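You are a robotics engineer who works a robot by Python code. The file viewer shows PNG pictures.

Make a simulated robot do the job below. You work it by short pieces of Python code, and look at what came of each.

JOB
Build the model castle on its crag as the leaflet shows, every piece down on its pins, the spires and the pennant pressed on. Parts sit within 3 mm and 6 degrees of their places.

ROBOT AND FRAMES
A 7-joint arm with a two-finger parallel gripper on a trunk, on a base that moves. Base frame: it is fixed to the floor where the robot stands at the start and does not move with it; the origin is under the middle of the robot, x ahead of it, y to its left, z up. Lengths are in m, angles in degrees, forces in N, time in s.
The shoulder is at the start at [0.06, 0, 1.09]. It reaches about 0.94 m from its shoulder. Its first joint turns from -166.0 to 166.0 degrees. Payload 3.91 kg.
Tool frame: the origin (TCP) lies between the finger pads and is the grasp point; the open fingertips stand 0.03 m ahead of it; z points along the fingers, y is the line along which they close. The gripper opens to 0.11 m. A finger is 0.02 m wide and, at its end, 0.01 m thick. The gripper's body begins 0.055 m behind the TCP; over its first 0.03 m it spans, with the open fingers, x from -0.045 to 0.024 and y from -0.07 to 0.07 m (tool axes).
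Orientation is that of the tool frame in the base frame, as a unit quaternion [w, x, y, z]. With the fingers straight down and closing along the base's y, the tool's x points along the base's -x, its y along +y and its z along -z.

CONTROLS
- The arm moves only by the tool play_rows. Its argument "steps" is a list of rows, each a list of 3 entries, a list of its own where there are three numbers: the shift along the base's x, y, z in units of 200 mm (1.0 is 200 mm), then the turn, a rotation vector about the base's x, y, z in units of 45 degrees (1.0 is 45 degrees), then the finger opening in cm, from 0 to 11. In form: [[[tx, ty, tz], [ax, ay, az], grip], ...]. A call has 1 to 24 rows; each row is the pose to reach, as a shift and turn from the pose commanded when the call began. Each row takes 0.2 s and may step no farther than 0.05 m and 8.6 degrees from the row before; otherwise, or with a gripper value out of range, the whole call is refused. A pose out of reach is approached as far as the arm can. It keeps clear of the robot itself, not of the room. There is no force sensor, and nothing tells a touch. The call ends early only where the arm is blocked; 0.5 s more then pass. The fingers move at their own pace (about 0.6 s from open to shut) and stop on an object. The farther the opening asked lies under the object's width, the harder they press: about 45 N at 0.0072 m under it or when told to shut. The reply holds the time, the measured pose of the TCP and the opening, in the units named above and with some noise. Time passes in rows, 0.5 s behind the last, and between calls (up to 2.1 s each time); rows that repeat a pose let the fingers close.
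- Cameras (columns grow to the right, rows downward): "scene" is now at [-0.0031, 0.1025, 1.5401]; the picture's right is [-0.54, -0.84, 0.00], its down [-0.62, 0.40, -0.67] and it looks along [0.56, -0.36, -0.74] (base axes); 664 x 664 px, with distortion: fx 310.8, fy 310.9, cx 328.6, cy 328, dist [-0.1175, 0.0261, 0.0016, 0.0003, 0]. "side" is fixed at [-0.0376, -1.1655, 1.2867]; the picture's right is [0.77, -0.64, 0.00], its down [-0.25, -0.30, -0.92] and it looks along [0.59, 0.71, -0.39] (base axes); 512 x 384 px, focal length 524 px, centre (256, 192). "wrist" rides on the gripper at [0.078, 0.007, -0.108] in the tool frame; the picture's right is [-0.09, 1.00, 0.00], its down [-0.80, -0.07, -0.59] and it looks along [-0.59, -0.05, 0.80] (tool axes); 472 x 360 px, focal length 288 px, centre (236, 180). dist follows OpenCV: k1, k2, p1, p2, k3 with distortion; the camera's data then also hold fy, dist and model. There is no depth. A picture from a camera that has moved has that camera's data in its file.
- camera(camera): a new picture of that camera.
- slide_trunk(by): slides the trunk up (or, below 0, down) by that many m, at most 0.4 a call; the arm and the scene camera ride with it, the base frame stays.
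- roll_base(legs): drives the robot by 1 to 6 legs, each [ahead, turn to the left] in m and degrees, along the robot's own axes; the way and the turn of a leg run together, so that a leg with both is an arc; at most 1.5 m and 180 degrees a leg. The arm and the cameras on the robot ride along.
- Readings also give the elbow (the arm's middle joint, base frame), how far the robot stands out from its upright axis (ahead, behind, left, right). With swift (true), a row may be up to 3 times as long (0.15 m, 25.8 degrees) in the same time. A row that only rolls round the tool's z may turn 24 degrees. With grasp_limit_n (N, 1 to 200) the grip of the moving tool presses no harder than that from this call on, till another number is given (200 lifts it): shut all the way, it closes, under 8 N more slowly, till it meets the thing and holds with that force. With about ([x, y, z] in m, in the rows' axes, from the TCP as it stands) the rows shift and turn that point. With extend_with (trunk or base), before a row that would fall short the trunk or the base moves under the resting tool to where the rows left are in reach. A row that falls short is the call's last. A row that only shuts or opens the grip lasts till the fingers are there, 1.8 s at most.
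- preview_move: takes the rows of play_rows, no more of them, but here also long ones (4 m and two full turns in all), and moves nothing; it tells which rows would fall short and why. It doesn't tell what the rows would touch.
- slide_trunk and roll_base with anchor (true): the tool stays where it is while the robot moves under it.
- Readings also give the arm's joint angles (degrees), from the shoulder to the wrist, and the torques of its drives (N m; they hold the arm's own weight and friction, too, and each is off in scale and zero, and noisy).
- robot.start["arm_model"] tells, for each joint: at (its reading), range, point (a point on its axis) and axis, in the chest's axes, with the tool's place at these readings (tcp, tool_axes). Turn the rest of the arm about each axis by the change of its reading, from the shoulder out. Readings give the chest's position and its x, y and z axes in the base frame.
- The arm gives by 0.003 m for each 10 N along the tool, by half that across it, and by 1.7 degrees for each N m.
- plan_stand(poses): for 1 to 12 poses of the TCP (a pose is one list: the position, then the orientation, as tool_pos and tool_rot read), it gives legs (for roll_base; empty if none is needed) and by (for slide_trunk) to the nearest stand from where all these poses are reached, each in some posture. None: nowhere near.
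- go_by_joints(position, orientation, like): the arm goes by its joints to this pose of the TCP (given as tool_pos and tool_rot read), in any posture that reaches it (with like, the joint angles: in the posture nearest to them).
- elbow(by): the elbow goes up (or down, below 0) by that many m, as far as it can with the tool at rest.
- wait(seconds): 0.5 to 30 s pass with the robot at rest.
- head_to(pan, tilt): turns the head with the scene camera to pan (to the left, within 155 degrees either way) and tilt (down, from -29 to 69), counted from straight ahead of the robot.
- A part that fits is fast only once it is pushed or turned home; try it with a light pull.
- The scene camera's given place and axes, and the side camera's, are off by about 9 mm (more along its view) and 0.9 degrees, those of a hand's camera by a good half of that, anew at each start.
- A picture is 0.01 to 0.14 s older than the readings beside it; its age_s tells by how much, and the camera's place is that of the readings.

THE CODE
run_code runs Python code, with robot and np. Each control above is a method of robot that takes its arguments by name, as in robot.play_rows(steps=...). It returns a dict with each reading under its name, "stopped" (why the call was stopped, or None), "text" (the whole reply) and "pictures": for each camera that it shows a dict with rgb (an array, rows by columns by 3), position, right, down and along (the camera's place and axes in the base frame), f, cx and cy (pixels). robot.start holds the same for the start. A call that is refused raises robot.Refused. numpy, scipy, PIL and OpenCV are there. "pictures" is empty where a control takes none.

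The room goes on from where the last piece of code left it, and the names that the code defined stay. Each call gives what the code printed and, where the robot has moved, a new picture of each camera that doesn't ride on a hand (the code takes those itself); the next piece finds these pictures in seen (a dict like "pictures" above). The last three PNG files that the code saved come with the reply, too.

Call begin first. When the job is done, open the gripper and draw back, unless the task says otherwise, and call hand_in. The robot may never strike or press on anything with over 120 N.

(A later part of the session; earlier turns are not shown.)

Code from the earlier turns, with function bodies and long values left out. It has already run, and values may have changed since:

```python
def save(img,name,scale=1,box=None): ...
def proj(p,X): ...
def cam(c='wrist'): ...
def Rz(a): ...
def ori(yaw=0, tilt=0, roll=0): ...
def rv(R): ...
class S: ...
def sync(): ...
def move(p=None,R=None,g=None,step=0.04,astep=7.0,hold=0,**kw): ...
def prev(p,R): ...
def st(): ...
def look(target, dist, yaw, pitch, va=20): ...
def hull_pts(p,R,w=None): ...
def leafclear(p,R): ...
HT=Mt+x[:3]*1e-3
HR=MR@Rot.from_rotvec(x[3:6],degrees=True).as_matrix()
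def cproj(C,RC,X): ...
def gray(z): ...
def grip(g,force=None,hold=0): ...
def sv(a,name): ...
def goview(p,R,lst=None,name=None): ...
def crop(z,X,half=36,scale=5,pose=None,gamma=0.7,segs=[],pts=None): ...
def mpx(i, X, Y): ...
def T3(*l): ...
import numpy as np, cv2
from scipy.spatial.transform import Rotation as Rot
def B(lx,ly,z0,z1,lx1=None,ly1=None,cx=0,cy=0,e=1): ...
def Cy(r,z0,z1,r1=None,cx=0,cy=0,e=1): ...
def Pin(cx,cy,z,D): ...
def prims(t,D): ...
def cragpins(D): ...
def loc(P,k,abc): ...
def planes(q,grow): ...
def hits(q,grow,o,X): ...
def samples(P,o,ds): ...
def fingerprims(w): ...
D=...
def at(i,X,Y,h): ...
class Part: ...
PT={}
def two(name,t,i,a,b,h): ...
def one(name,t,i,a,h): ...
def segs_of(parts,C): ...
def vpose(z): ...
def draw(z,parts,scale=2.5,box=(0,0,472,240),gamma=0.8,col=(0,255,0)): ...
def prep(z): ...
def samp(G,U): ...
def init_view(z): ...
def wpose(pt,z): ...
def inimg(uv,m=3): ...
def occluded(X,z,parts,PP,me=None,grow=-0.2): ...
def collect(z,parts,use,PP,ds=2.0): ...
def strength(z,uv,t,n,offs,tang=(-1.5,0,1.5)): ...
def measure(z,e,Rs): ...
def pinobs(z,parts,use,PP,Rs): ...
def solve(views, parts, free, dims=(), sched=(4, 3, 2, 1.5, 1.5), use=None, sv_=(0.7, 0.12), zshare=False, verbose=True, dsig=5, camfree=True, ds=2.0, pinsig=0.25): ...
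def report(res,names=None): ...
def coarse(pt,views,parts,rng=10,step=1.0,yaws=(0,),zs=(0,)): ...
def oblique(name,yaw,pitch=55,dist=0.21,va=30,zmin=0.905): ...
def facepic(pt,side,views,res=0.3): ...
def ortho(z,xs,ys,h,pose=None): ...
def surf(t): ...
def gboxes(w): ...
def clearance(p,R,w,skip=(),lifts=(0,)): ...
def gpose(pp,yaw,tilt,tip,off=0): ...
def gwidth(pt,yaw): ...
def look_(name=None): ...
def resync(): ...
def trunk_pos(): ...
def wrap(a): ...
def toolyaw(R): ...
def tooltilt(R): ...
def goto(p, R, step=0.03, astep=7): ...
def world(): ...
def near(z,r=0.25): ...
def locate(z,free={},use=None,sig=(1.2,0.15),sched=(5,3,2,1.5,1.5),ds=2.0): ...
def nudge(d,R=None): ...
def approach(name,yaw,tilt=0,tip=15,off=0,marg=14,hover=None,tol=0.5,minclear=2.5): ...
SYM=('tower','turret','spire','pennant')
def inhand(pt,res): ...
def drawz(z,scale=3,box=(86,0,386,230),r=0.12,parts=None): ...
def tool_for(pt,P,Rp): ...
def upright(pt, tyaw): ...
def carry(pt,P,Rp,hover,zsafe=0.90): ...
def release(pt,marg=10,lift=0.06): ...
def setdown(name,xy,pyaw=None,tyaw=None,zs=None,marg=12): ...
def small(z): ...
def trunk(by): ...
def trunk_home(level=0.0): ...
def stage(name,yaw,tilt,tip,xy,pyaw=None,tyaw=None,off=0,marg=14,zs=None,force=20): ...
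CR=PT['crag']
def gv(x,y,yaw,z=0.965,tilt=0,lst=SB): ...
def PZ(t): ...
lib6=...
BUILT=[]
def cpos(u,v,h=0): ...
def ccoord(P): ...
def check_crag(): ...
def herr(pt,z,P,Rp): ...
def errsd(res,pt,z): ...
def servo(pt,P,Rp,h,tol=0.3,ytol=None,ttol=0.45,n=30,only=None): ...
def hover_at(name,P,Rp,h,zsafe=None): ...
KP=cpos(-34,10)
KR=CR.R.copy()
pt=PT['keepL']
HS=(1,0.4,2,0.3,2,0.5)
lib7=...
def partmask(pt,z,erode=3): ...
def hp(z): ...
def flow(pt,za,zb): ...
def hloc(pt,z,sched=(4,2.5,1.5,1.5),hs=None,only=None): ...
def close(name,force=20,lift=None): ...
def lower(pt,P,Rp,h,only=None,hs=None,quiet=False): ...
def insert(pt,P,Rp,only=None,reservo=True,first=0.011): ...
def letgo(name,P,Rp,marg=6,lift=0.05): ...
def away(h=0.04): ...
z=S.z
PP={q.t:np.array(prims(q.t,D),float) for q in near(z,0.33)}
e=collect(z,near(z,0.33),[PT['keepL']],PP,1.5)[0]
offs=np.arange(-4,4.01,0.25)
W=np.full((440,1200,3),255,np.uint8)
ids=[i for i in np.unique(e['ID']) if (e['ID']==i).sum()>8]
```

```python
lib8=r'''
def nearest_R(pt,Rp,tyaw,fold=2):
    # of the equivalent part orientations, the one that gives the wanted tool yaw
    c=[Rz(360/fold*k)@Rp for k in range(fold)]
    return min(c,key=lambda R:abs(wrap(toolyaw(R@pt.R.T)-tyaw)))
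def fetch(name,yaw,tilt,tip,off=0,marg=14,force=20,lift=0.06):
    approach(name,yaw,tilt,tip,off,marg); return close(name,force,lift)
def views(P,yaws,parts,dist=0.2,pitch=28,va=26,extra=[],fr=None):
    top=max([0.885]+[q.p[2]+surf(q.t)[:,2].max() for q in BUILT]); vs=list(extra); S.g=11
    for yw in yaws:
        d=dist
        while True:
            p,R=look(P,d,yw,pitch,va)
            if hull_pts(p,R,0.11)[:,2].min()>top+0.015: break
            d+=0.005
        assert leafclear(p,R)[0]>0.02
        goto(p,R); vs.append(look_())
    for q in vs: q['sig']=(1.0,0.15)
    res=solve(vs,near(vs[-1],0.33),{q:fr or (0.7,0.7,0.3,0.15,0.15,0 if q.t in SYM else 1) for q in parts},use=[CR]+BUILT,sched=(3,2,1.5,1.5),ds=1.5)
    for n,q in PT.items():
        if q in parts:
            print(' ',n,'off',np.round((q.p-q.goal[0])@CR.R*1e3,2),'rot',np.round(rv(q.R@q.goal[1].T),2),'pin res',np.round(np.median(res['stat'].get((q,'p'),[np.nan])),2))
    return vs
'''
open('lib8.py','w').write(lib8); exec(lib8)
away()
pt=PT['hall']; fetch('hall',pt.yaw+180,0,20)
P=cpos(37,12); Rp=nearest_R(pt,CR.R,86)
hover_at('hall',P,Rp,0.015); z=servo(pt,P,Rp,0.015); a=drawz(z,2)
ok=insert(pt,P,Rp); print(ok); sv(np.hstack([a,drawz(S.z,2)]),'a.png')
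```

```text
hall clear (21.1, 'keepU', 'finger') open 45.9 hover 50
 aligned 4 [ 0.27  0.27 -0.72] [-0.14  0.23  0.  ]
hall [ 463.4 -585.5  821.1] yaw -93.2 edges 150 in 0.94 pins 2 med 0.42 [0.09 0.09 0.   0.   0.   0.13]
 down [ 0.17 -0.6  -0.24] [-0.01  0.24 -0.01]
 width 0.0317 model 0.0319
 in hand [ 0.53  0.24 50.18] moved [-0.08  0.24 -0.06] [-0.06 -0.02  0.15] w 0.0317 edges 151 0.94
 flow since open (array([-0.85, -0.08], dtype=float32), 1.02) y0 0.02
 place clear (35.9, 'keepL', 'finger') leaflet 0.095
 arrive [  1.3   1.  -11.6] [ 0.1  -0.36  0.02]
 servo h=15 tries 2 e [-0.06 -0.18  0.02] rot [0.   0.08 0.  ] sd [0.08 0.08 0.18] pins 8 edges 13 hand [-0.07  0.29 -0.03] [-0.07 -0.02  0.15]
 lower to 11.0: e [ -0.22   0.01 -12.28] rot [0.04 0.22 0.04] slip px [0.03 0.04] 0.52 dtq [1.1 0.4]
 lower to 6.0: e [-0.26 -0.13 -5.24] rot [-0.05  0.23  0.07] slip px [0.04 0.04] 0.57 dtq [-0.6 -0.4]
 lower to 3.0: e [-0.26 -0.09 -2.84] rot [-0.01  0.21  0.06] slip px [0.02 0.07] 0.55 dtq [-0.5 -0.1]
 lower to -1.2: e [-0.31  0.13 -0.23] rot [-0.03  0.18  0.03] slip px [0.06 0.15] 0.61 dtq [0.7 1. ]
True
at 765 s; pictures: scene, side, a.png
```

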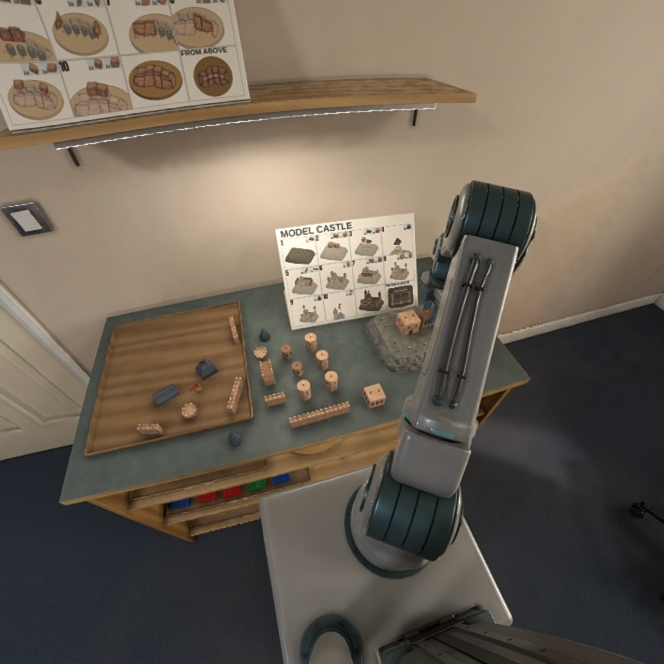

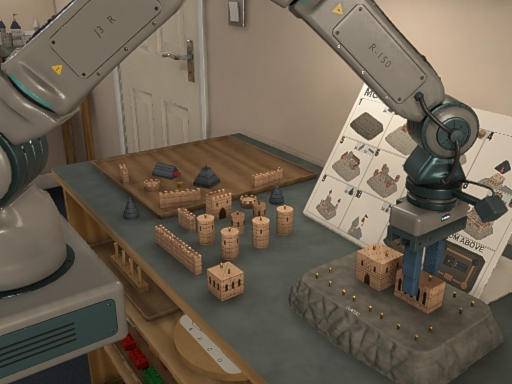

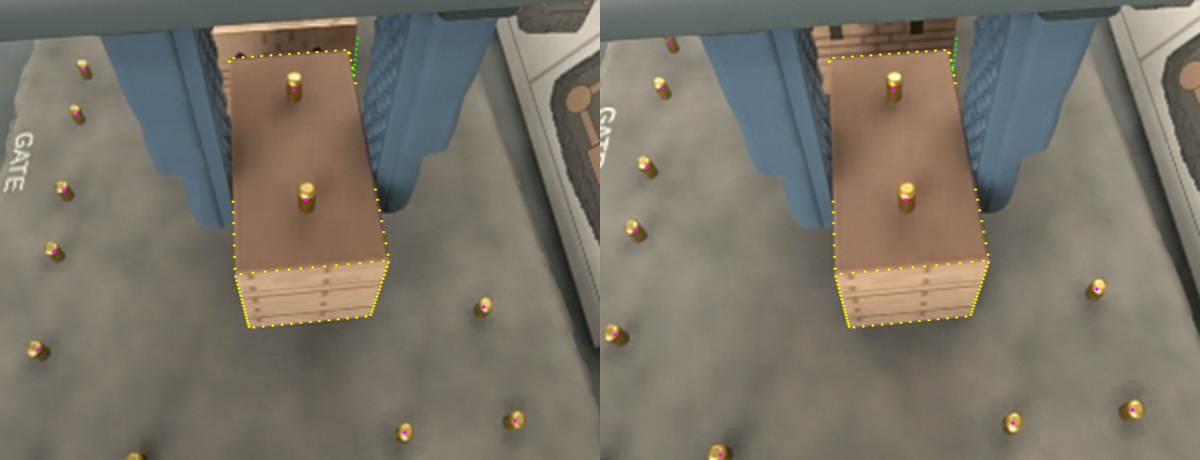

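```python
z=letgo('hall',P,Rp); away()
vs=views(cpos(0,10,30),[86,-4,-94],[PT['keepL'],PT['hall']],extra=[z])
def top_of(n):
    q=PT[n]; h=D[q.t+'.h']; T=q.p+q.R@[0,0,h*1e-3]; T[2]=q.goal[0][2]+h*1e-3; return T
away()
pt=PT['keepU']; fetch('keepU',pt.yaw+90,0,16)
P=top_of('keepL'); Rp=nearest_R(pt,Rz(PT['keepL'].yaw),-4)
hover_at('keepU',P,Rp,0.04); z=servo(pt,P,Rp,0.04); a=drawz(z,2)
ok=insert(pt,P,Rp); print(ok); sv(np.hstack([a,drawz(S.z,2)]),'a.png')
```

```text
placed hall off (u,v,z) mm [ 0.08  0.18 -0.31] rot [-0.22  0.24  0.2 ]
hall [ 538.1 -835.4  865.4] yaw -93.1 edges 389 in 0.92 pins 4 med 0.38 [0.1  0.09 0.2  0.13 0.15 0.1 ]
  hall off [ 0.1   0.18 -0.03] rot [-0.12  0.03  0.13] pin res 0.42
  keepL off [-0.39 -0.3  -0.17] rot [ 0.14 -0.15  0.04] pin res 0.31
keepU clear (27.8, 'wallB', 'finger') open 56.1 hover 42
 aligned 2 [-0.09 -0.21 -1.21] [ 0.03 -0.28 -0.22]
keepU [ 384.3 -586.   821.1] yaw -93.0 edges 145 in 0.99 pins 2 med 0.42 [0.12 0.12 0.   0.   0.   0.18]
 down [-0.02 -0.23 -0.09] [ 0.05 -0.36 -0.22]
 width 0.0416 model 0.0422
 in hand [-0.17  0.04 45.79] moved [ 0.11  0.04 -0.3 ] [ 0.04 -0.11  0.04] w 0.0416 edges 147 0.93
 flow since open (array([-0.28,  0.01], dtype=float32), 0.36) y0 -0.17
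 place clear (12.6, 'keepL', 'tip') leaflet 0.136
 arrive [  7.1   3.5 -11.3] [ 0.04  0.39 -0.15]
Traceback (most recent call last):
  File "code54", line 9, in <module>
    hover_at('keepU',P,Rp,0.04); z=servo(pt,P,Rp,0.04); a=drawz(z,2)
    ~~~~~~~~^^^^^^^^^^^^^^^^^^^
AssertionError
at 793 s; pictures: scene, side
```

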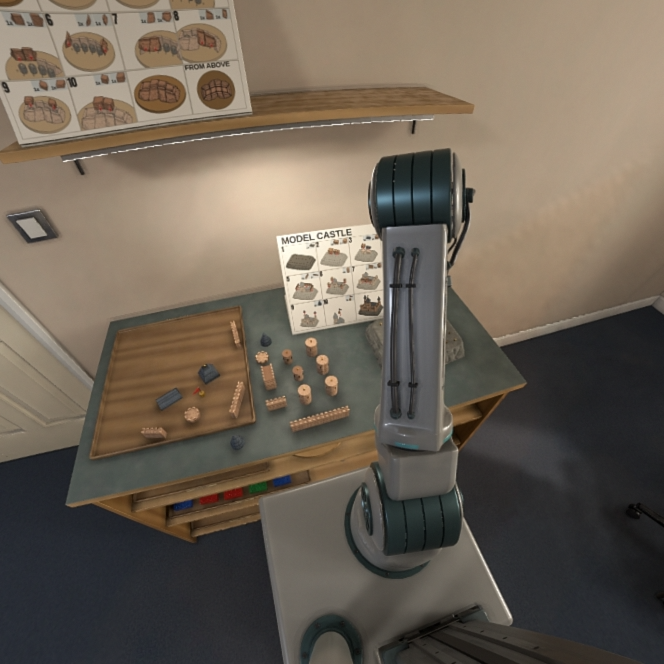

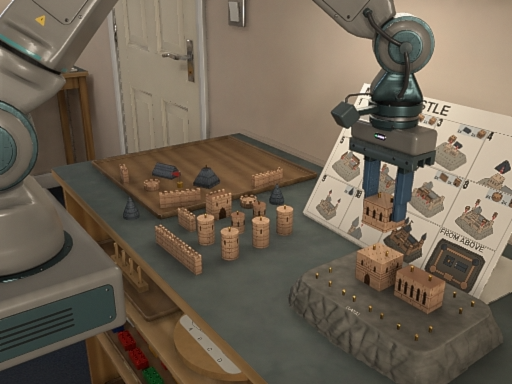

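```python
z=look_(); a0=drawz(z,2,(0,0,472,230)); res=hloc(pt,z,sched=(7,4,2.5,1.5)); print(herr(pt,z,P+[0,0,0.04],Rp),(z['p']-z['p0'])*1e3,(z['p']-S.cp)*1e3); report(res)
sv(np.vstack([a0,drawz(z,2,(0,0,472,230))]),'a.png'); st()
```

```text
(array([  7.09934965,   3.48996814, -11.2138329 ]), array([ 0.05369548,  0.3994152 , -0.14781137])) [-0.25282904 -0.32232129 -0.50638294] [-7.46024476 -3.41688197 -0.80128775]
keepU [-0.2  0.  45.8] yaw -90.0 edges 147 in 0.71 pins 2 med 0.97 [0.06 0.05 0.07 0.04 0.06 0.06]
hall [ 538.1 -835.4  865.7] yaw -93.2 edges 200 in 0.92 pins 2 med 0.34 
keepL [ 539.8 -763.9  865.5] yaw -93.3 edges 147 in 0.97  
crag [ 528.1 -797.7  865.7] yaw -93.3  pins 6 med 0.14 
p [ 0.5331 -0.7684  1.0095] err mm [-6.8 -4.3  0.2] rot err [-0.07 -0.47  0.17] w 0.0416 j [ 10.5  33.6 -26.2  99.2  18.2  51.6 -45.5] elbow [0.3292, -0.5545, 1.4053] base [0.0417, -0.4756, -4.4] chest z 1.1043
at 793 s; pictures: a.png
```

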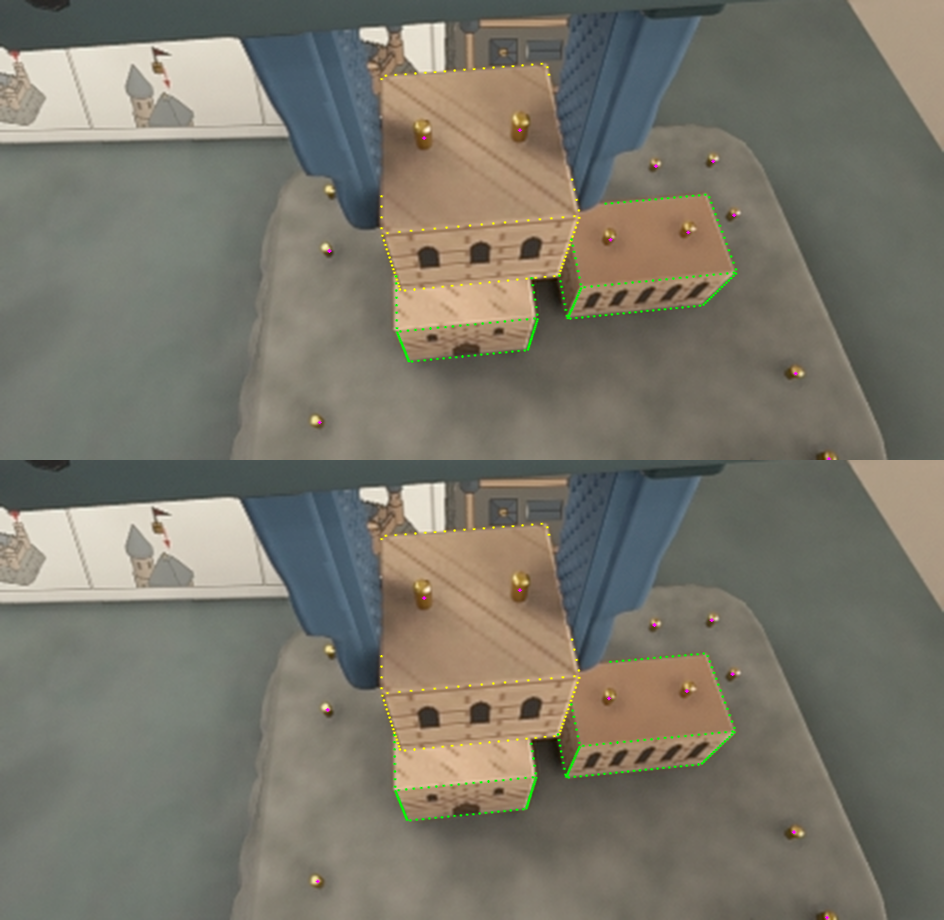

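```python
lib6=lib6.replace("assert np.abs(e[:2]).max()<6","assert np.abs(e[:2]).max()<14 and np.abs(z['p']-z['p0']).max()<0.004")
exec(lib6); exec(lib7); BUILT=[PT['keepL'],PT['hall']]
lib6=lib6.replace("BUILT=[]\n",""); open('lib6.py','w').write(lib6)
z=servo(pt,P,Rp,0.04); a=drawz(z,2)
ok=insert(pt,P,Rp); print(ok); sv(np.hstack([a,drawz(S.z,2)]),'a.png')
```

```text
Traceback (most recent call last):
  File "code56", line 5, in <module>
    z=servo(pt,P,Rp,0.04); a=drawz(z,2)
RuntimeError: servo did not settle
at 810 s; pictures: scene, side
```

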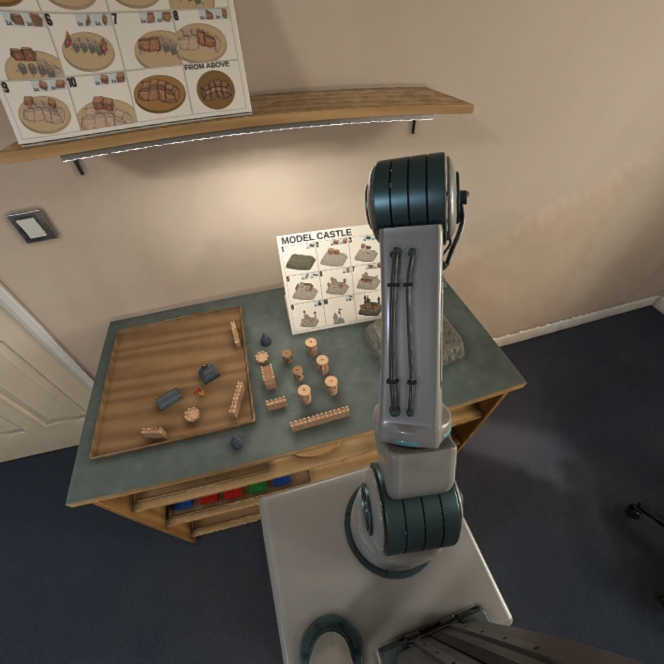

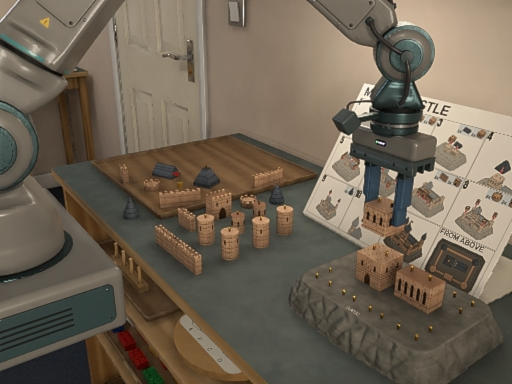

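```python
for it in range(8):
    z=look_(); res=hloc(pt,z); e,er=herr(pt,z,P+[0,0,0.04],Rp); print(np.round(e,2),np.round(er,2),'act-cmd',np.round((z['p']-S.cp)*1e3,2),np.round(rv(z['R']@S.cR.T),2),S.j)
    Rg=Rot.from_rotvec(er,degrees=True).as_matrix()@z['R']; pg=P+[0,0,0.04]-Rg@pt.p
    move(S.cp+pg-z['p'],Rg@z['R'].T@S.cR,hold=1)
```

```text
[-0.98 -0.79  0.62] [-0.11  0.    0.03] act-cmd [-2.86 -0.26  0.09] [ 0.08 -0.18 -0.17] [ 10.3  35.1 -25.4  98.6  18.5  50.9 -44.4]
[ 0.31 -0.03 -0.12] [ 0.37 -0.12 -0.01] act-cmd [-3.13  0.08  0.21] [-0.29 -0.07 -0.17] [ 10.   35.  -25.7  98.8  18.1  50.6 -44.1]
[ 0.33 -0.02  0.21] [-0.17  0.07  0.03] act-cmd [-3.49 -0.03 -0.  ] [-0.13 -0.13 -0.2 ] [ 10.4  35.  -25.4  98.7  18.5  50.9 -44.5]
[ 0.25 -0.14  0.1 ] [-0.16  0.07  0.  ] act-cmd [-3.83 -0.   -0.1 ] [ 0.03 -0.21 -0.21] [ 10.4  35.  -25.4  98.7  18.5  50.9 -44.5]
[ 0.21 -0.1   0.58] [-0.13  0.11 -0.  ] act-cmd [-4.1  -0.03 -0.69] [ 0.17 -0.32 -0.2 ] [ 10.4  35.  -25.4  98.7  18.5  50.8 -44.5]
[-0.07 -0.06 -0.06] [ 0.37 -0.11 -0.01] act-cmd [-3.97  0.34 -0.63] [-0.21 -0.21 -0.2 ] [ 10.   35.  -25.7  98.7  18.   50.6 -44.1]
[-0.02  0.21  0.69] [-0.1   0.05  0.04] act-cmd [-3.97  0.04 -1.32] [-0.11 -0.26 -0.23] [ 10.4  35.1 -25.4  98.6  18.5  50.9 -44.5]
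[-0.07 -0.07 -1.2 ] [-0.06  0.09  0.02] act-cmd [-3.95  0.05 -0.12] [-0.05 -0.34 -0.25] [ 10.4  34.9 -25.4  98.5  18.4  51.1 -44.5]
at 814 s; pictures: scene, side
```

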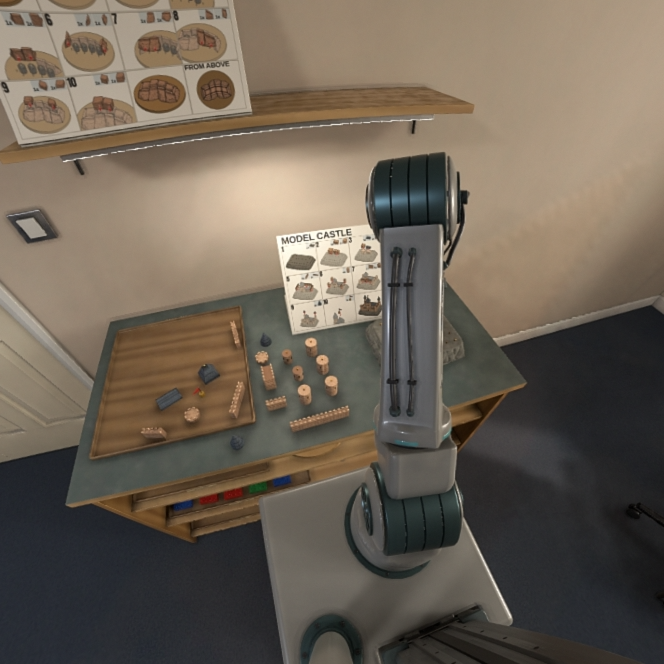

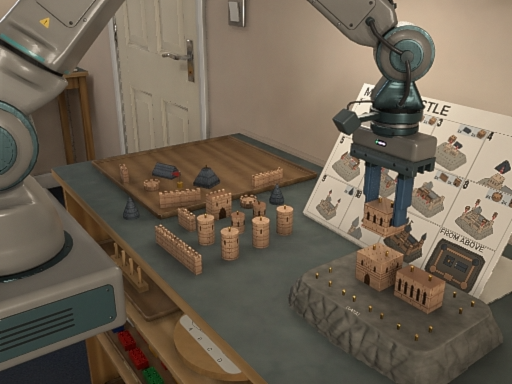

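```python
lib9=r'''
def servo(pt,P,Rp,h,tol=0.3,ytol=None,ttol=0.45,n=30,only=None):
    half=surf(pt.t)[:,0].max()*1e3; ytol=ytol or min(0.8,np.degrees(0.2/half)); H=[]
    for it in range(n):
        z=look_(); res=hloc(pt,z,only=only); e,er=herr(pt,z,P+[0,0,h],Rp); H.append(np.r_[e,er]); tl=tol*(1+0.5*max(0,it-12)/15)
        if np.hypot(*e[:2])<tl and abs(er[2])<ytol*tl/tol and np.abs(er[:2]).max()<ttol and abs(e[2])<2.5: break
        if it==n-1: print(np.round(H,2)); raise RuntimeError('servo did not settle')
        er2=er.copy()
        if np.abs(er[:2]).max()<0.3: er2[:2]=0
        if abs(er[2])<ytol*0.7: er2[2]=0
        Rg=Rot.from_rotvec(er2,degrees=True).as_matrix()@z['R']; d=P+[0,0,h]-Rg@pt.p-z['p']
        if abs(d[2])<0.0006: d[2]=0
        move(S.cp+d*(0.85 if np.abs(d).max()<0.0015 else 1),Rg@z['R'].T@S.cR,hold=1)
    q=res['stat'].get((CR,'p'),[]); ne=sum(len(v) for (a,b),v in res['stat'].items() if b=='e' and a is not pt)
    print(f' servo h={h*1e3:.0f} tries {it+1} e',np.round(e,2),'rot',np.round(er,2),'sd',errsd(res,pt,z).round(2),'pins',len(q)//2,'edges',ne,'slip px',*flow(pt,pt.zref,z)); S.z=z; S.e=e
    return z
'''
open('lib9.py','w').write(lib9); exec(lib9)
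z=servo(pt,P,Rp,0.04); a=drawz(z,2)
ok=insert(pt,P,Rp); print(ok); sv(np.hstack([a,drawz(S.z,2)]),'a.png')
```

```text
servo h=40 tries 2 e [-0.28 -0.09  0.23] rot [-0.07  0.06 -0.01] sd [0.12 0.1  0.19] pins 6 edges 389 slip px [ 0.   -0.02] 0.13
 lower to 11.0: e [  0.61   0.23 -11.99] rot [-0.03  0.17 -0.  ] slip px [ 0.   -0.02] 0.1 dtq [0.6 0.3]
 servo h=11 tries 14 e [ 0.03  0.3  -0.28] rot [-0.02  0.07 -0.01] sd [0.09 0.08 0.16] pins 5 edges 348 slip px [ 0.01 -0.03] 0.09
 lower to 6.0: e [-0.15  0.38 -6.73] rot [-0.08  0.14  0.  ] slip px [ 0.01 -0.02] 0.09 dtq [ 0.2 -0.1]
 lower to 3.0: e [-0.12  0.18 -3.13] rot [0.04 0.23 0.01] slip px [-0.   -0.02] 0.13 dtq [0.5 0.1]
 lower to -1.2: e [ 0.45  0.07 -0.11] rot [0.05 0.25 0.04] slip px [-0.01 -0.01] 0.12 dtq [ 1.1 -0.1]
True
at 824 s; pictures: scene, side, a.png
```

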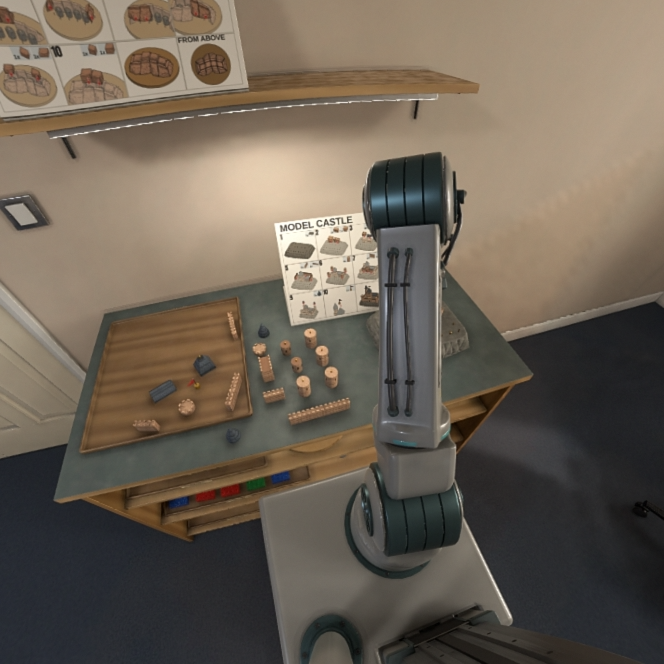

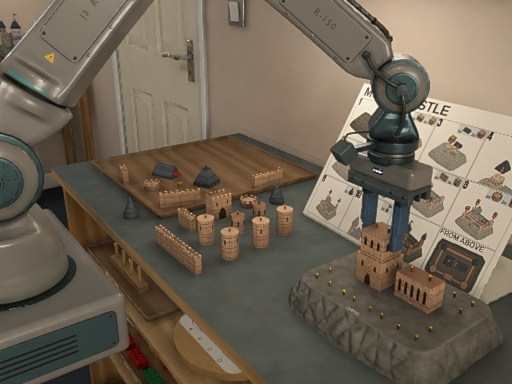

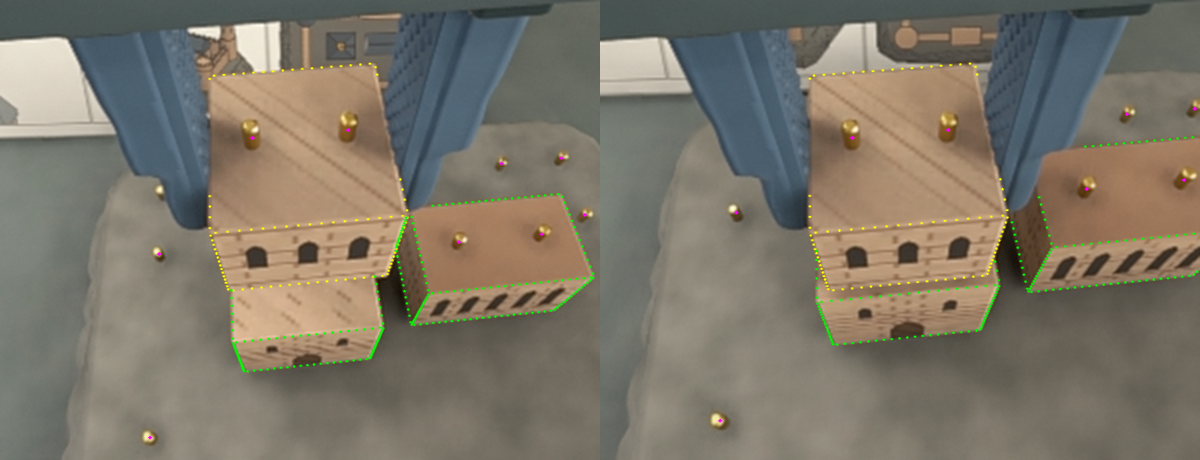

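```python
z=letgo('keepU',P,Rp); away()
pt=PT['hroof']; z=approach('hroof',pt.yaw+180,0,1.5,marg=12); a=drawz(z,2)
z=close('hroof',20,0.06); sv(np.hstack([a,drawz(z,2)]),'a.png')
```

```text
placed keepU off (u,v,z) mm [ 0.49 -0.4  -0.4 ] rot [-0.54  0.11 -0.03]
keepU [ 539.2 -764.5  911.1] yaw -93.3 edges 359 in 0.82 pins 4 med 0.68 [0.1  0.12 0.19 0.18 0.15 0.14]
hroof clear (38.2, 'crown1', 'finger') open 48.8 hover 38
 aligned 4 [-0.48 -0.4  -0.18] [-0.03 -0.09  0.04]
hroof [581.6 -73.8 825.2] yaw -69.8 edges 220 in 0.73  [0.11 0.13 0.   0.   0.   0.14]
 down [ 0.37 -0.26  0.04] [-0.06 -0.08  0.  ]
 width 0.0367 model 0.0376
 in hand [ 0.63  0.18 31.23] moved [ 0.21  0.18 -0.23] [ 0.02 -0.1   0.39] w 0.0367 edges 243 0.69
 flow since open (array([-0.95,  0.33], dtype=float32), 1.12) y0 -0.28
at 845 s; pictures: scene, side, a.png
```

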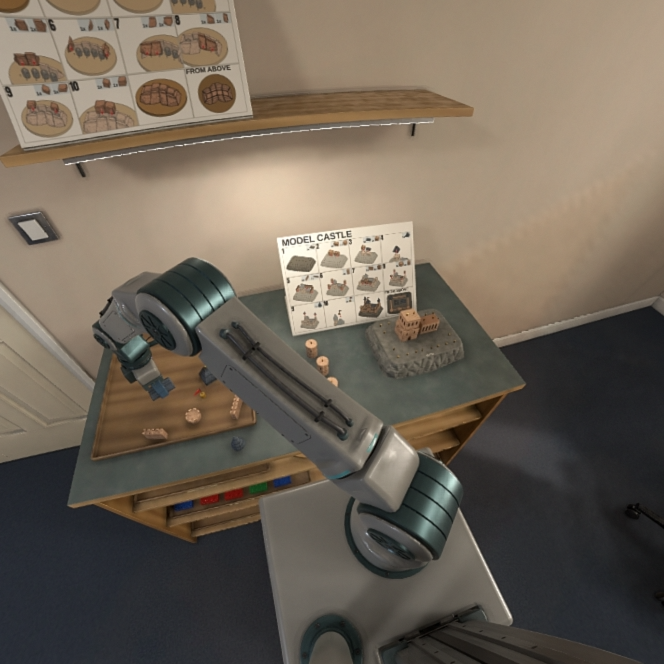

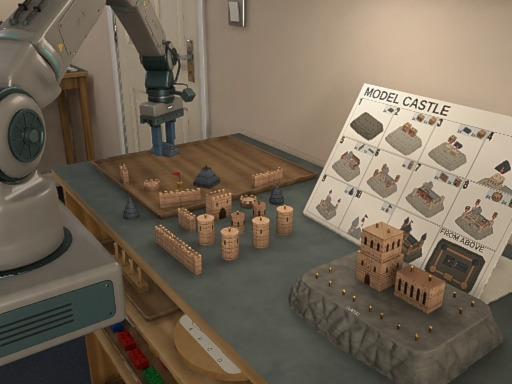

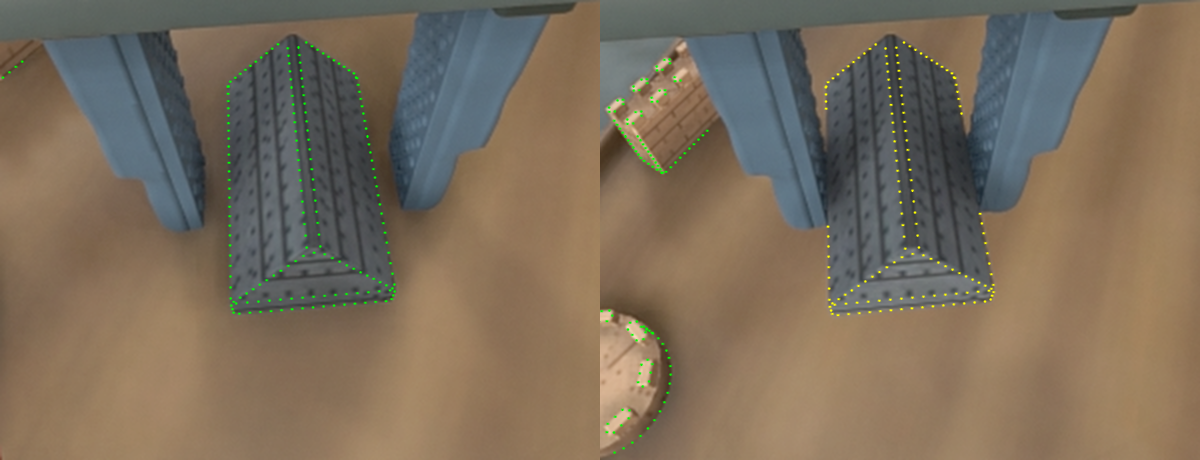

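```python
P=top_of('hall'); Rp=nearest_R(pt,Rz(PT['hall'].yaw),86)
hover_at('hroof',P,Rp,0.025); z=servo(pt,P,Rp,0.025); a=drawz(z,2)
ok=insert(pt,P,Rp); print(ok); sv(np.hstack([a,drawz(S.z,2)]),'a.png')
```

```text
place clear (5.3, 'hall', 'tip') leaflet 0.103
 arrive [  4.7  -0.7 -11.4] [ 0.45  0.03 -0.23]
 servo h=25 tries 20 e [ 0.28 -0.05  0.44] rot [-0.01  0.14 -0.21] sd [0.09 0.11 0.21] pins 6 edges 121 slip px [-0.03  0.  ] 0.13
 lower to 11.0: e [  0.2    0.17 -11.22] rot [ 0.03  0.12 -0.17] slip px [-0.03 -0.  ] 0.14 dtq [ 1. -0.]
 lower to 6.0: e [ 0.12 -0.08 -6.09] rot [ 0.14  0.1  -0.18] slip px [-0.02  0.01] 0.14 dtq [ 0.2 -0.3]
 lower to 3.0: e [ 0.15  0.12 -3.11] rot [-0.    0.13 -0.18] slip px [-0.03  0.01] 0.14 dtq [0.2 0. ]
 lower to -1.2: e [0.11 0.23 0.24] rot [-0.14  0.14 -0.13] slip px [-0.11  0.1 ] 0.22 dtq [-0.2  0.6]
True
at 868 s; pictures: scene, side, a.png
```

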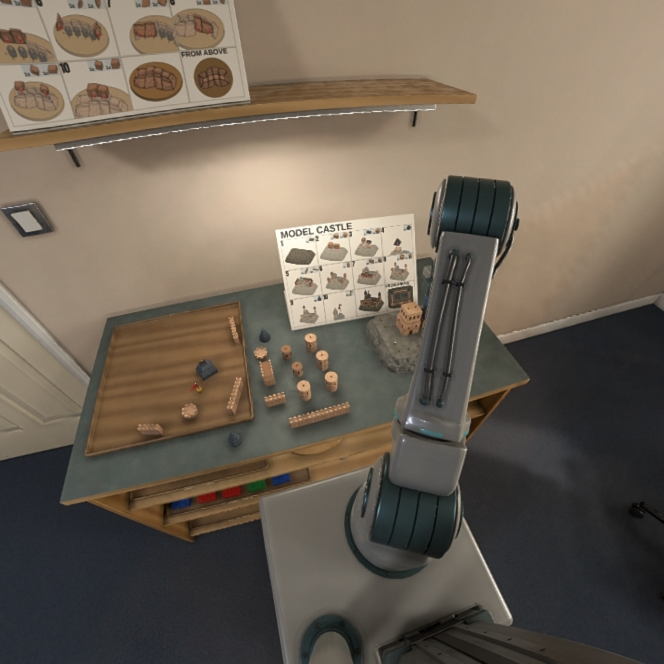

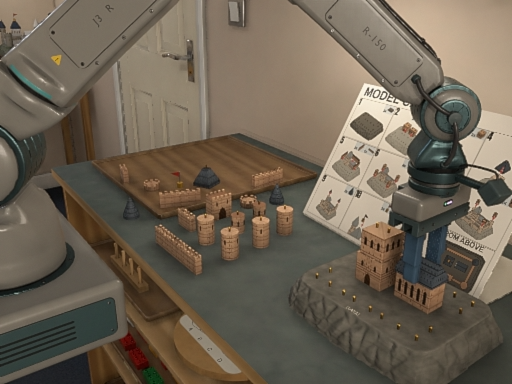

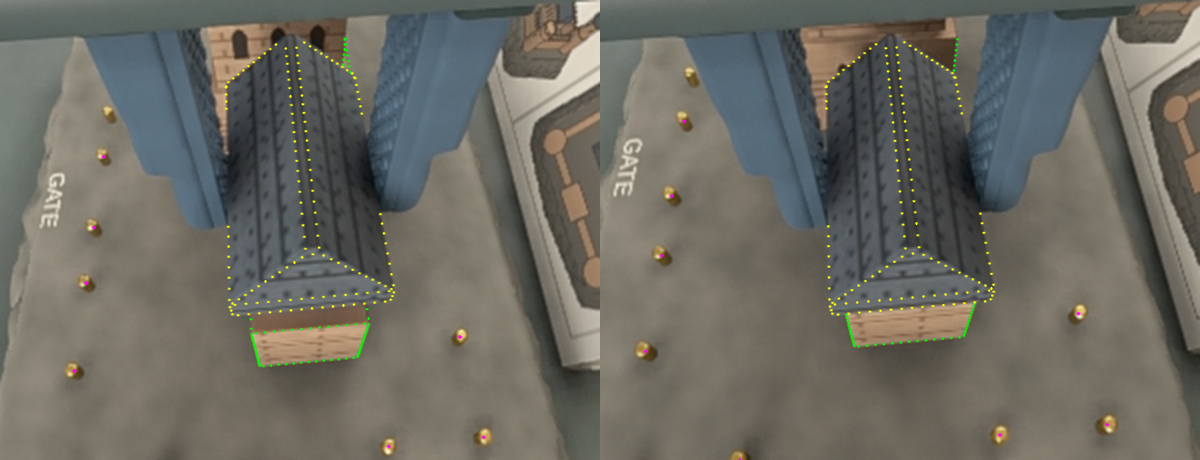

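```python
z=letgo('hroof',P,Rp); away()
vs=views(cpos(-15,10,65),[86,-4,-94],[PT['keepU'],PT['hroof']],extra=[z],dist=0.19)
a=drawz(vs[2],2); away()
pt=PT['kroof']; z=fetch('kroof',pt.yaw,0,1.5,marg=12,force=30); sv(np.hstack([a,drawz(z,2)]),'a.png')
for p,R in [([0.22,-0.90,1.16],ori(-130,65)),([0.20,-0.90,1.14],ori(-130,80)),([0.25,-0.85,1.12],ori(-130,70))]:
    print(p,prev(p,R)[:250])
```

```text
placed hroof off (u,v,z) mm [ 0.44 -0.11  0.64] rot [-0.24 -0.02 -0.16]
hroof [ 538.  -835.8  906.3] yaw -93.4 edges 577 in 0.77  [0.06 0.11 0.2  0.2  0.15 0.09]
  keepU off [ 0.19 -0.32 -0.26] rot [ 0.07 -0.15 -0.25] pin res 0.25
  hroof off [ 0.24 -0.16  0.33] rot [ 0.21  0.15 -0.02] pin res nan
kroof clear (31.8, 'pennant', 'tip') open 58.8 hover 60
 aligned 2 [0.17 0.13 0.23] [ 0.13 -0.1  -0.1 ]
kroof [ 625.2 -188.9  825.2] yaw 20.4 edges 214 in 0.74 pins 1 med 1.05 [0.11 0.1  0.   0.   0.   0.17]
 down [0.4  0.48 0.51] [-0.1   0.13 -0.02]
 width 0.0462 model 0.0468
 in hand [-0.48  0.06 30.9 ] moved [-0.02  0.06 -0.09] [-0.   -0.27  0.02] w 0.0462 edges 239 0.81
 flow since open (array([0.51, 0.14], dtype=float32), 0.6) y0 0.28
[0.22, -0.9, 1.16] every row is in reach
[0.2, -0.9, 1.14] would fall short: row 15, 16, 17, 18, 19 (row 15: joint 4 at its end (1 is at the shoulder); short by 0.014 m and 2.0 degrees; another posture of the arm reaches the last pose; with extend_with the robot looks for a place from which the rows are in r
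[0.25, -0.85, 1.12] every row is in reach
at 895 s; pictures: scene, side, a.png
```

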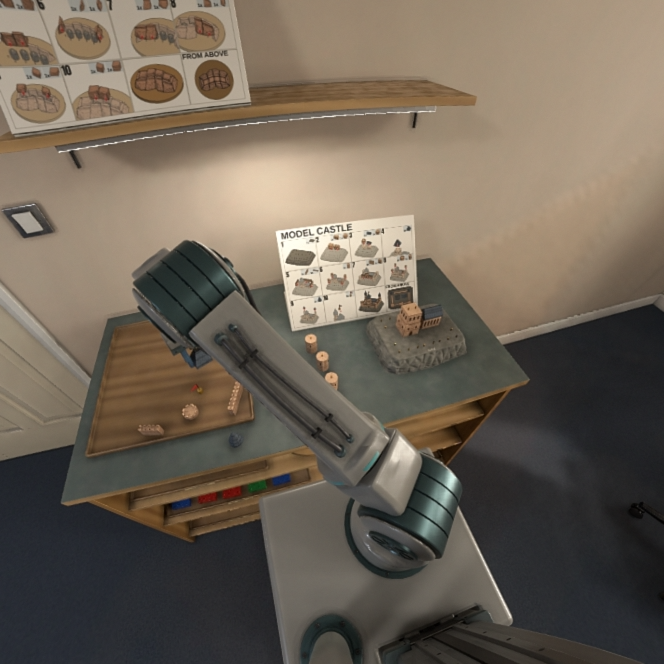

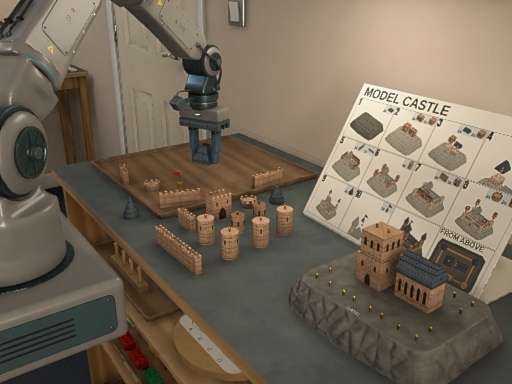

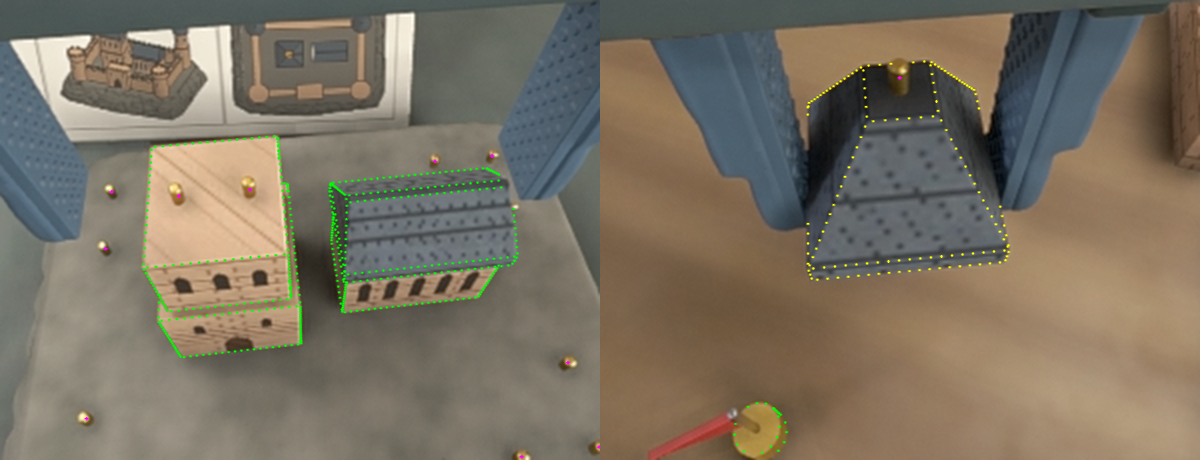

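```python
goto([0.60,-0.22,1.06],S.cR); goto([0.44,-0.60,1.13],ori(-60,0)); goto([0.36,-0.76,1.14],ori(-125,20),astep=5); goto([0.22,-0.90,1.16],ori(-133,68),astep=4,step=0.02); st()
z=look_(); print(flow(pt,pt.zref,z))
im=np.mean([cam('side')['rgb'].astype(float) for i in range(4)],0); sdp=cam('side'); pw,Rw=wpose(pt,z); u,v=proj(sdp,pw)[0].astype(int); print(u,v)
a=np.clip(255*(im/140)**0.6,0,255).astype(np.uint8); save(a,'a.png',6,(u-75,v-65,u+75,v+65))
print('part x axis px',proj(sdp,pw+Rw[:,0]*0.011)-proj(sdp,pw),'y',proj(sdp,pw+Rw[:,1]*0.011)-proj(sdp,pw))
```

```text
p [ 0.2175 -0.9028  1.1565] err mm [-2.5 -2.8 -3.5] rot err [ 0.06 -0.25 -0.51] w 0.0462 j [-14.6  23.8 -70.4 125.2 -63.9  49.5 124. ] elbow [0.2734, -0.4814, 1.4306] base [0.0417, -0.4756, -4.4] chest z 1.0898
(array([0.02, 0.01], dtype=float32), 0.27)
293 191
part x axis px [[  0.38139515 -11.46071609]] y [[15.84526608  0.37243057]]
at 906 s; pictures: scene, side, a.png
```

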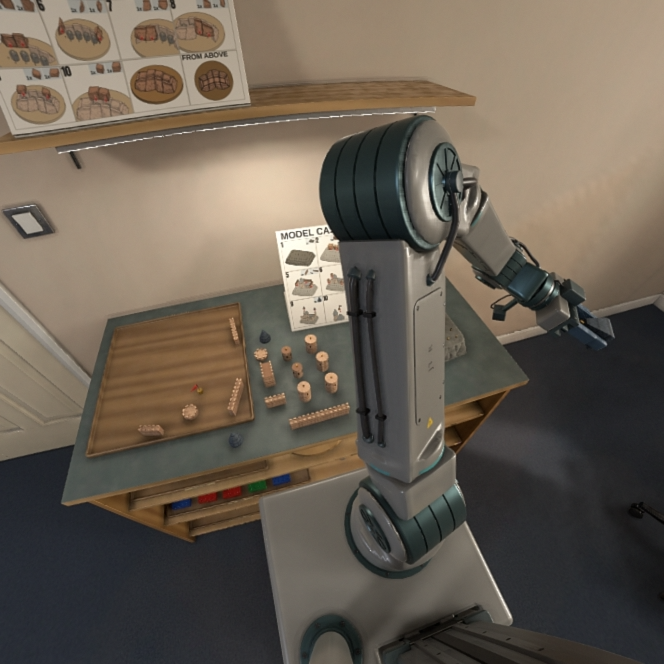

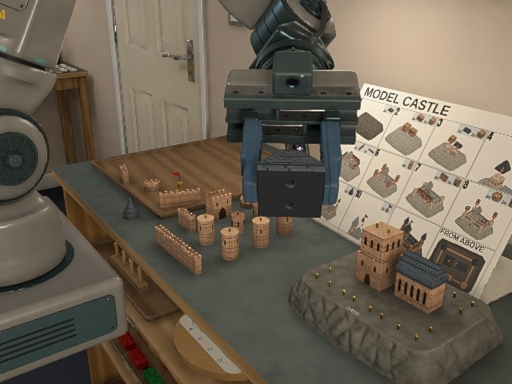

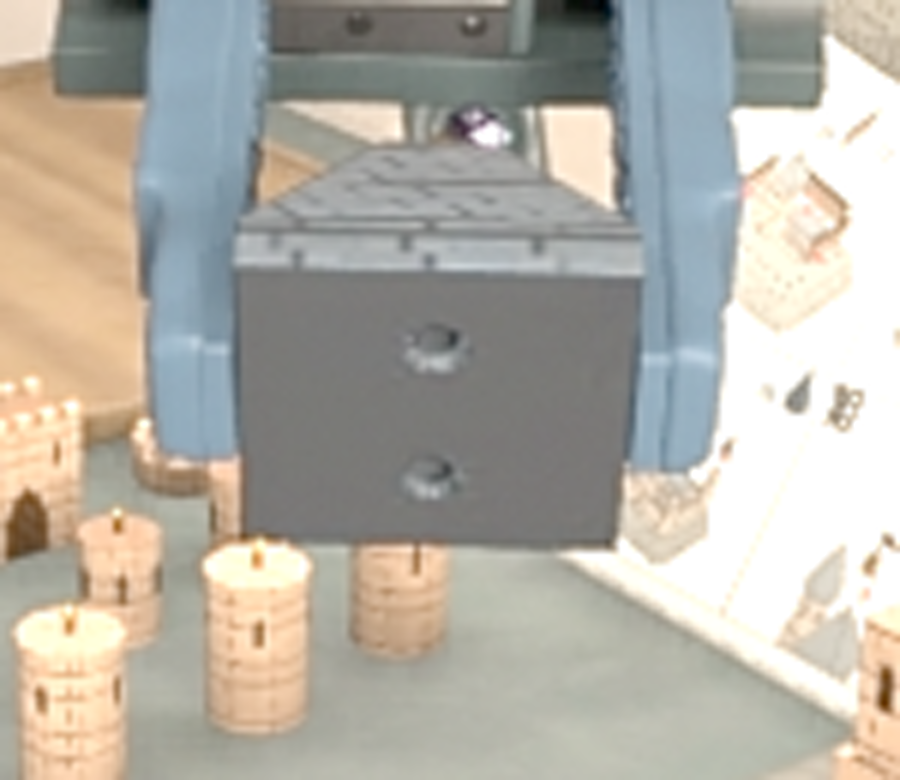

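```python
goto([0.36,-0.76,1.14],ori(-125,20),astep=4,step=0.02); goto([0.48,-0.74,1.08],ori(-94,0),astep=5)
try: print(robot.elbow(by=0.05)['joint angles'])
except robot.Refused as e: print(e)
sync(); st()
P=top_of('keepU'); Rp=nearest_R(pt,Rz(PT['keepU'].yaw),-94)
hover_at('kroof',P,Rp,0.02); z=servo(pt,P,Rp,0.02,tol=0.35); a=drawz(z,2)
ok=insert(pt,P,Rp); print(ok); sv(np.hstack([a,drawz(S.z,2)]),'a.png')
```

```text
[7.9, 18.3, -27.6, 106.4, 10.1, 57.6, 49.8]
p [ 0.4786 -0.7405  1.0789] err mm [0. 0. 0.] rot err [0. 0. 0.] w 0.0462 j [  7.8  18.3 -27.7 106.4  10.2  57.6  49.7] elbow [0.2472, -0.5266, 1.4391] base [0.0417, -0.4756, -4.4] chest z 1.09
 place clear (5.1, 'keepU', 'tip') leaflet 0.127
 arrive [  0.   -0.9 -14.5] [-0.08 -0.15  0.17]
 servo h=20 tries 4 e [-0.13 -0.23  0.41] rot [-0.18 -0.1   0.13] sd [0.09 0.12 0.24] pins 6 edges 296 slip px [0.1  0.01] 0.4
 lower to 11.0: e [ -0.19  -0.28 -11.08] rot [-0.16 -0.02  0.09] slip px [0.07 0.02] 0.4 dtq [ 1.1 -0.1]
 lower to 6.0: e [ 0.07 -0.41 -6.31] rot [-0.09 -0.01  0.08] slip px [0.09 0.02] 0.4 dtq [0.1 0.2]
 lower to 3.0: e [-0.02 -0.51 -2.84] rot [-0.05 -0.07  0.11] slip px [0.08 0.02] 0.39 dtq [-0.3 -0.6]
 lower to -1.2: e [-0.13 -0.21  0.02] rot [0.01 0.1  0.13] slip px [0.08 0.01] 0.4 dtq [2.  1.5]
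True
at 920 s; pictures: scene, side, a.png
```

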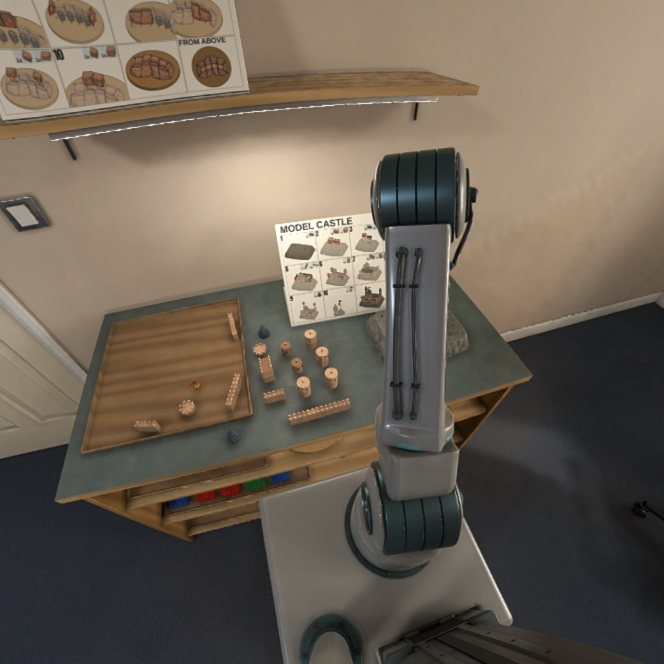

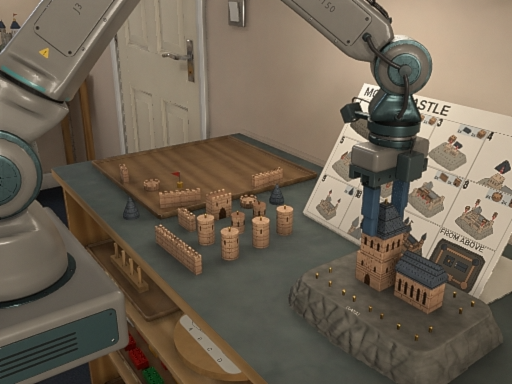

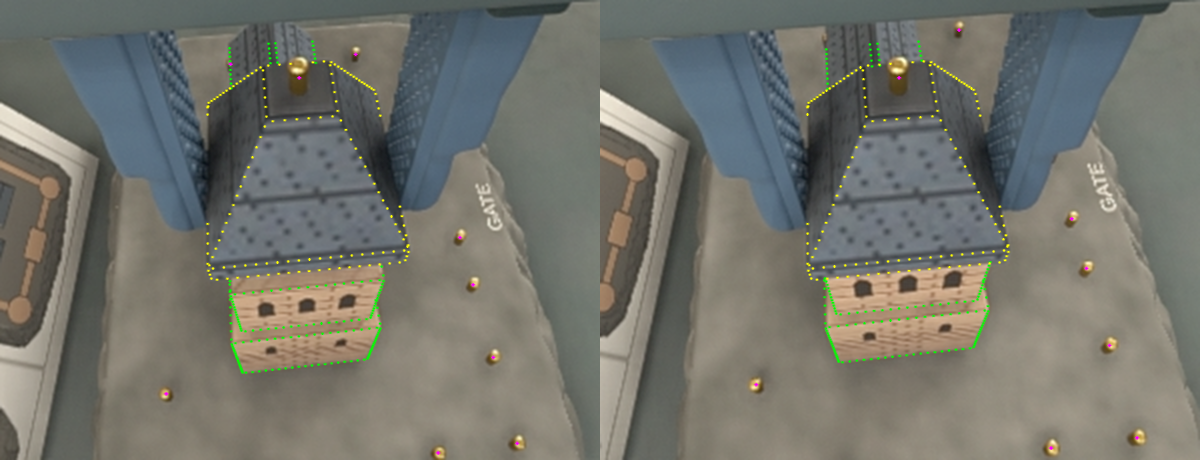

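```python
z=letgo('kroof',P,Rp,lift=0.065); away()
def options(t,P,pyaw,tyaws,tilts,tips,offs,w=None,top=6,lift=0.06):
    q=Part(t,P,pyaw); out=[]
    for ty in tyaws:
        ww=gwidth(q,ty)+0.007
        for tl in tilts:
            for tp in tips:
                for of in offs:
                    p,R=gpose(q.p,ty,tl,tp,of); c=clearance(p,R,ww,lifts=np.arange(0,lift,0.012)); out.append((c[0],round(ty),tl,tp,of,c[1],c[2],round(float(leafclear(p,R)[0]),3)))
    return out
def pr(o,n=10):
    for r in sorted(o,key=lambda r:-r[0])[:n]: print('  ',r)
U=CR.yaw
print('left');  o=options('wallS',cpos(-92,0),U+90,[U,U+180],[0,10,15],[14],[0]); pr(o)
o=options('wallS',cpos(-92,0),U+90,[U+90,U-90],[0,-15,15,-25,25],[14],[0,-20]); pr(o,4)
print('right'); o=options('wallS',cpos(92,0),U+90,[U,U+180,U+90],[0],[14],[0,-20]); pr(o)
print('back');  o=options('wallB',cpos(0,62),U,[U,U+180],[0,10,15,-10,-15],[14],[0,-10,10,20,-20]); pr([r for r in o if r[0]>5],30)
```

```text
placed kroof off (u,v,z) mm [-0.07  0.23  0.07] rot [-0.35  0.05 -0.33]
kroof [ 539.5 -764.2  949.6] yaw -93.9 edges 566 in 0.68 pins 2 med 0.17 [0.08 0.11 0.25 0.14 0.12 0.12]
left
   (17.9, -93, 15, 14, 0, 'kroof', 'body', 0.102)
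   (9.9, -93, 10, 14, 0, 'kroof', 'body', 0.102)
   (0.0, -93, 0, 14, 0, 'kroof', 'body', 0.101)
   (0.0, 87, 0, 14, 0, 'kroof', 'cam', 0.101)
   (0.0, 87, 10, 14, 0, 'kroof', 'body', 0.101)
   (0.0, 87, 15, 14, 0, 'kroof', 'body', 0.101)
   (7.7, -3, 25, 14, -20, 'kroof', 'body', 0.143)
   (3.1, -183, -25, 14, 0, 'kroof', 'body', 0.126)
   (0.0, -3, 0, 14, 0, 'kroof', 'body', 0.124)
   (0.0, -3, 0, 14, -20, 'kroof', 'body', 0.141)
right
   (30.8, 87, 0, 14, -20, 'hroof', 'body', 0.089)
   (21.9, 87, 0, 14, 0, 'hroof', 'finger', 0.09)
   (7.6, -93, 0, 14, 0, 'kroof', 'cam', 0.09)
   (3.2, -3, 0, 14, -20, 'hroof', 'finger', 0.131)
   (0.0, -93, 0, 14, -20, 'kroof', 'cam', 0.092)
   (0.0, -3, 0, 14, 0, 'hroof', 'finger', 0.113)
back
   (6.5, -93, -10, 14, 10, 'hroof', 'finger', 0.041)
   (6.5, -93, -10, 14, 20, 'hroof', 'finger', 0.041)
   (6.5, -93, -15, 14, 10, 'hroof', 'finger', 0.041)
   (6.5, -93, -15, 14, 20, 'hroof', 'finger', 0.041)
   (6.5, 87, 10, 14, -20, 'hroof', 'finger', 0.041)
   (6.5, 87, 15, 14, -20, 'hroof', 'finger', 0.041)
   (6.0, -93, 0, 14, 20, 'kroof', 'upper', 0.04)
   (5.5, -93, -15, 14, 0, 'keepL', 'finger', 0.042)
   (5.5, 87, 15, 14, -10, 'kroof', 'body', 0.041)
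at 926 s; pictures: scene, side
```

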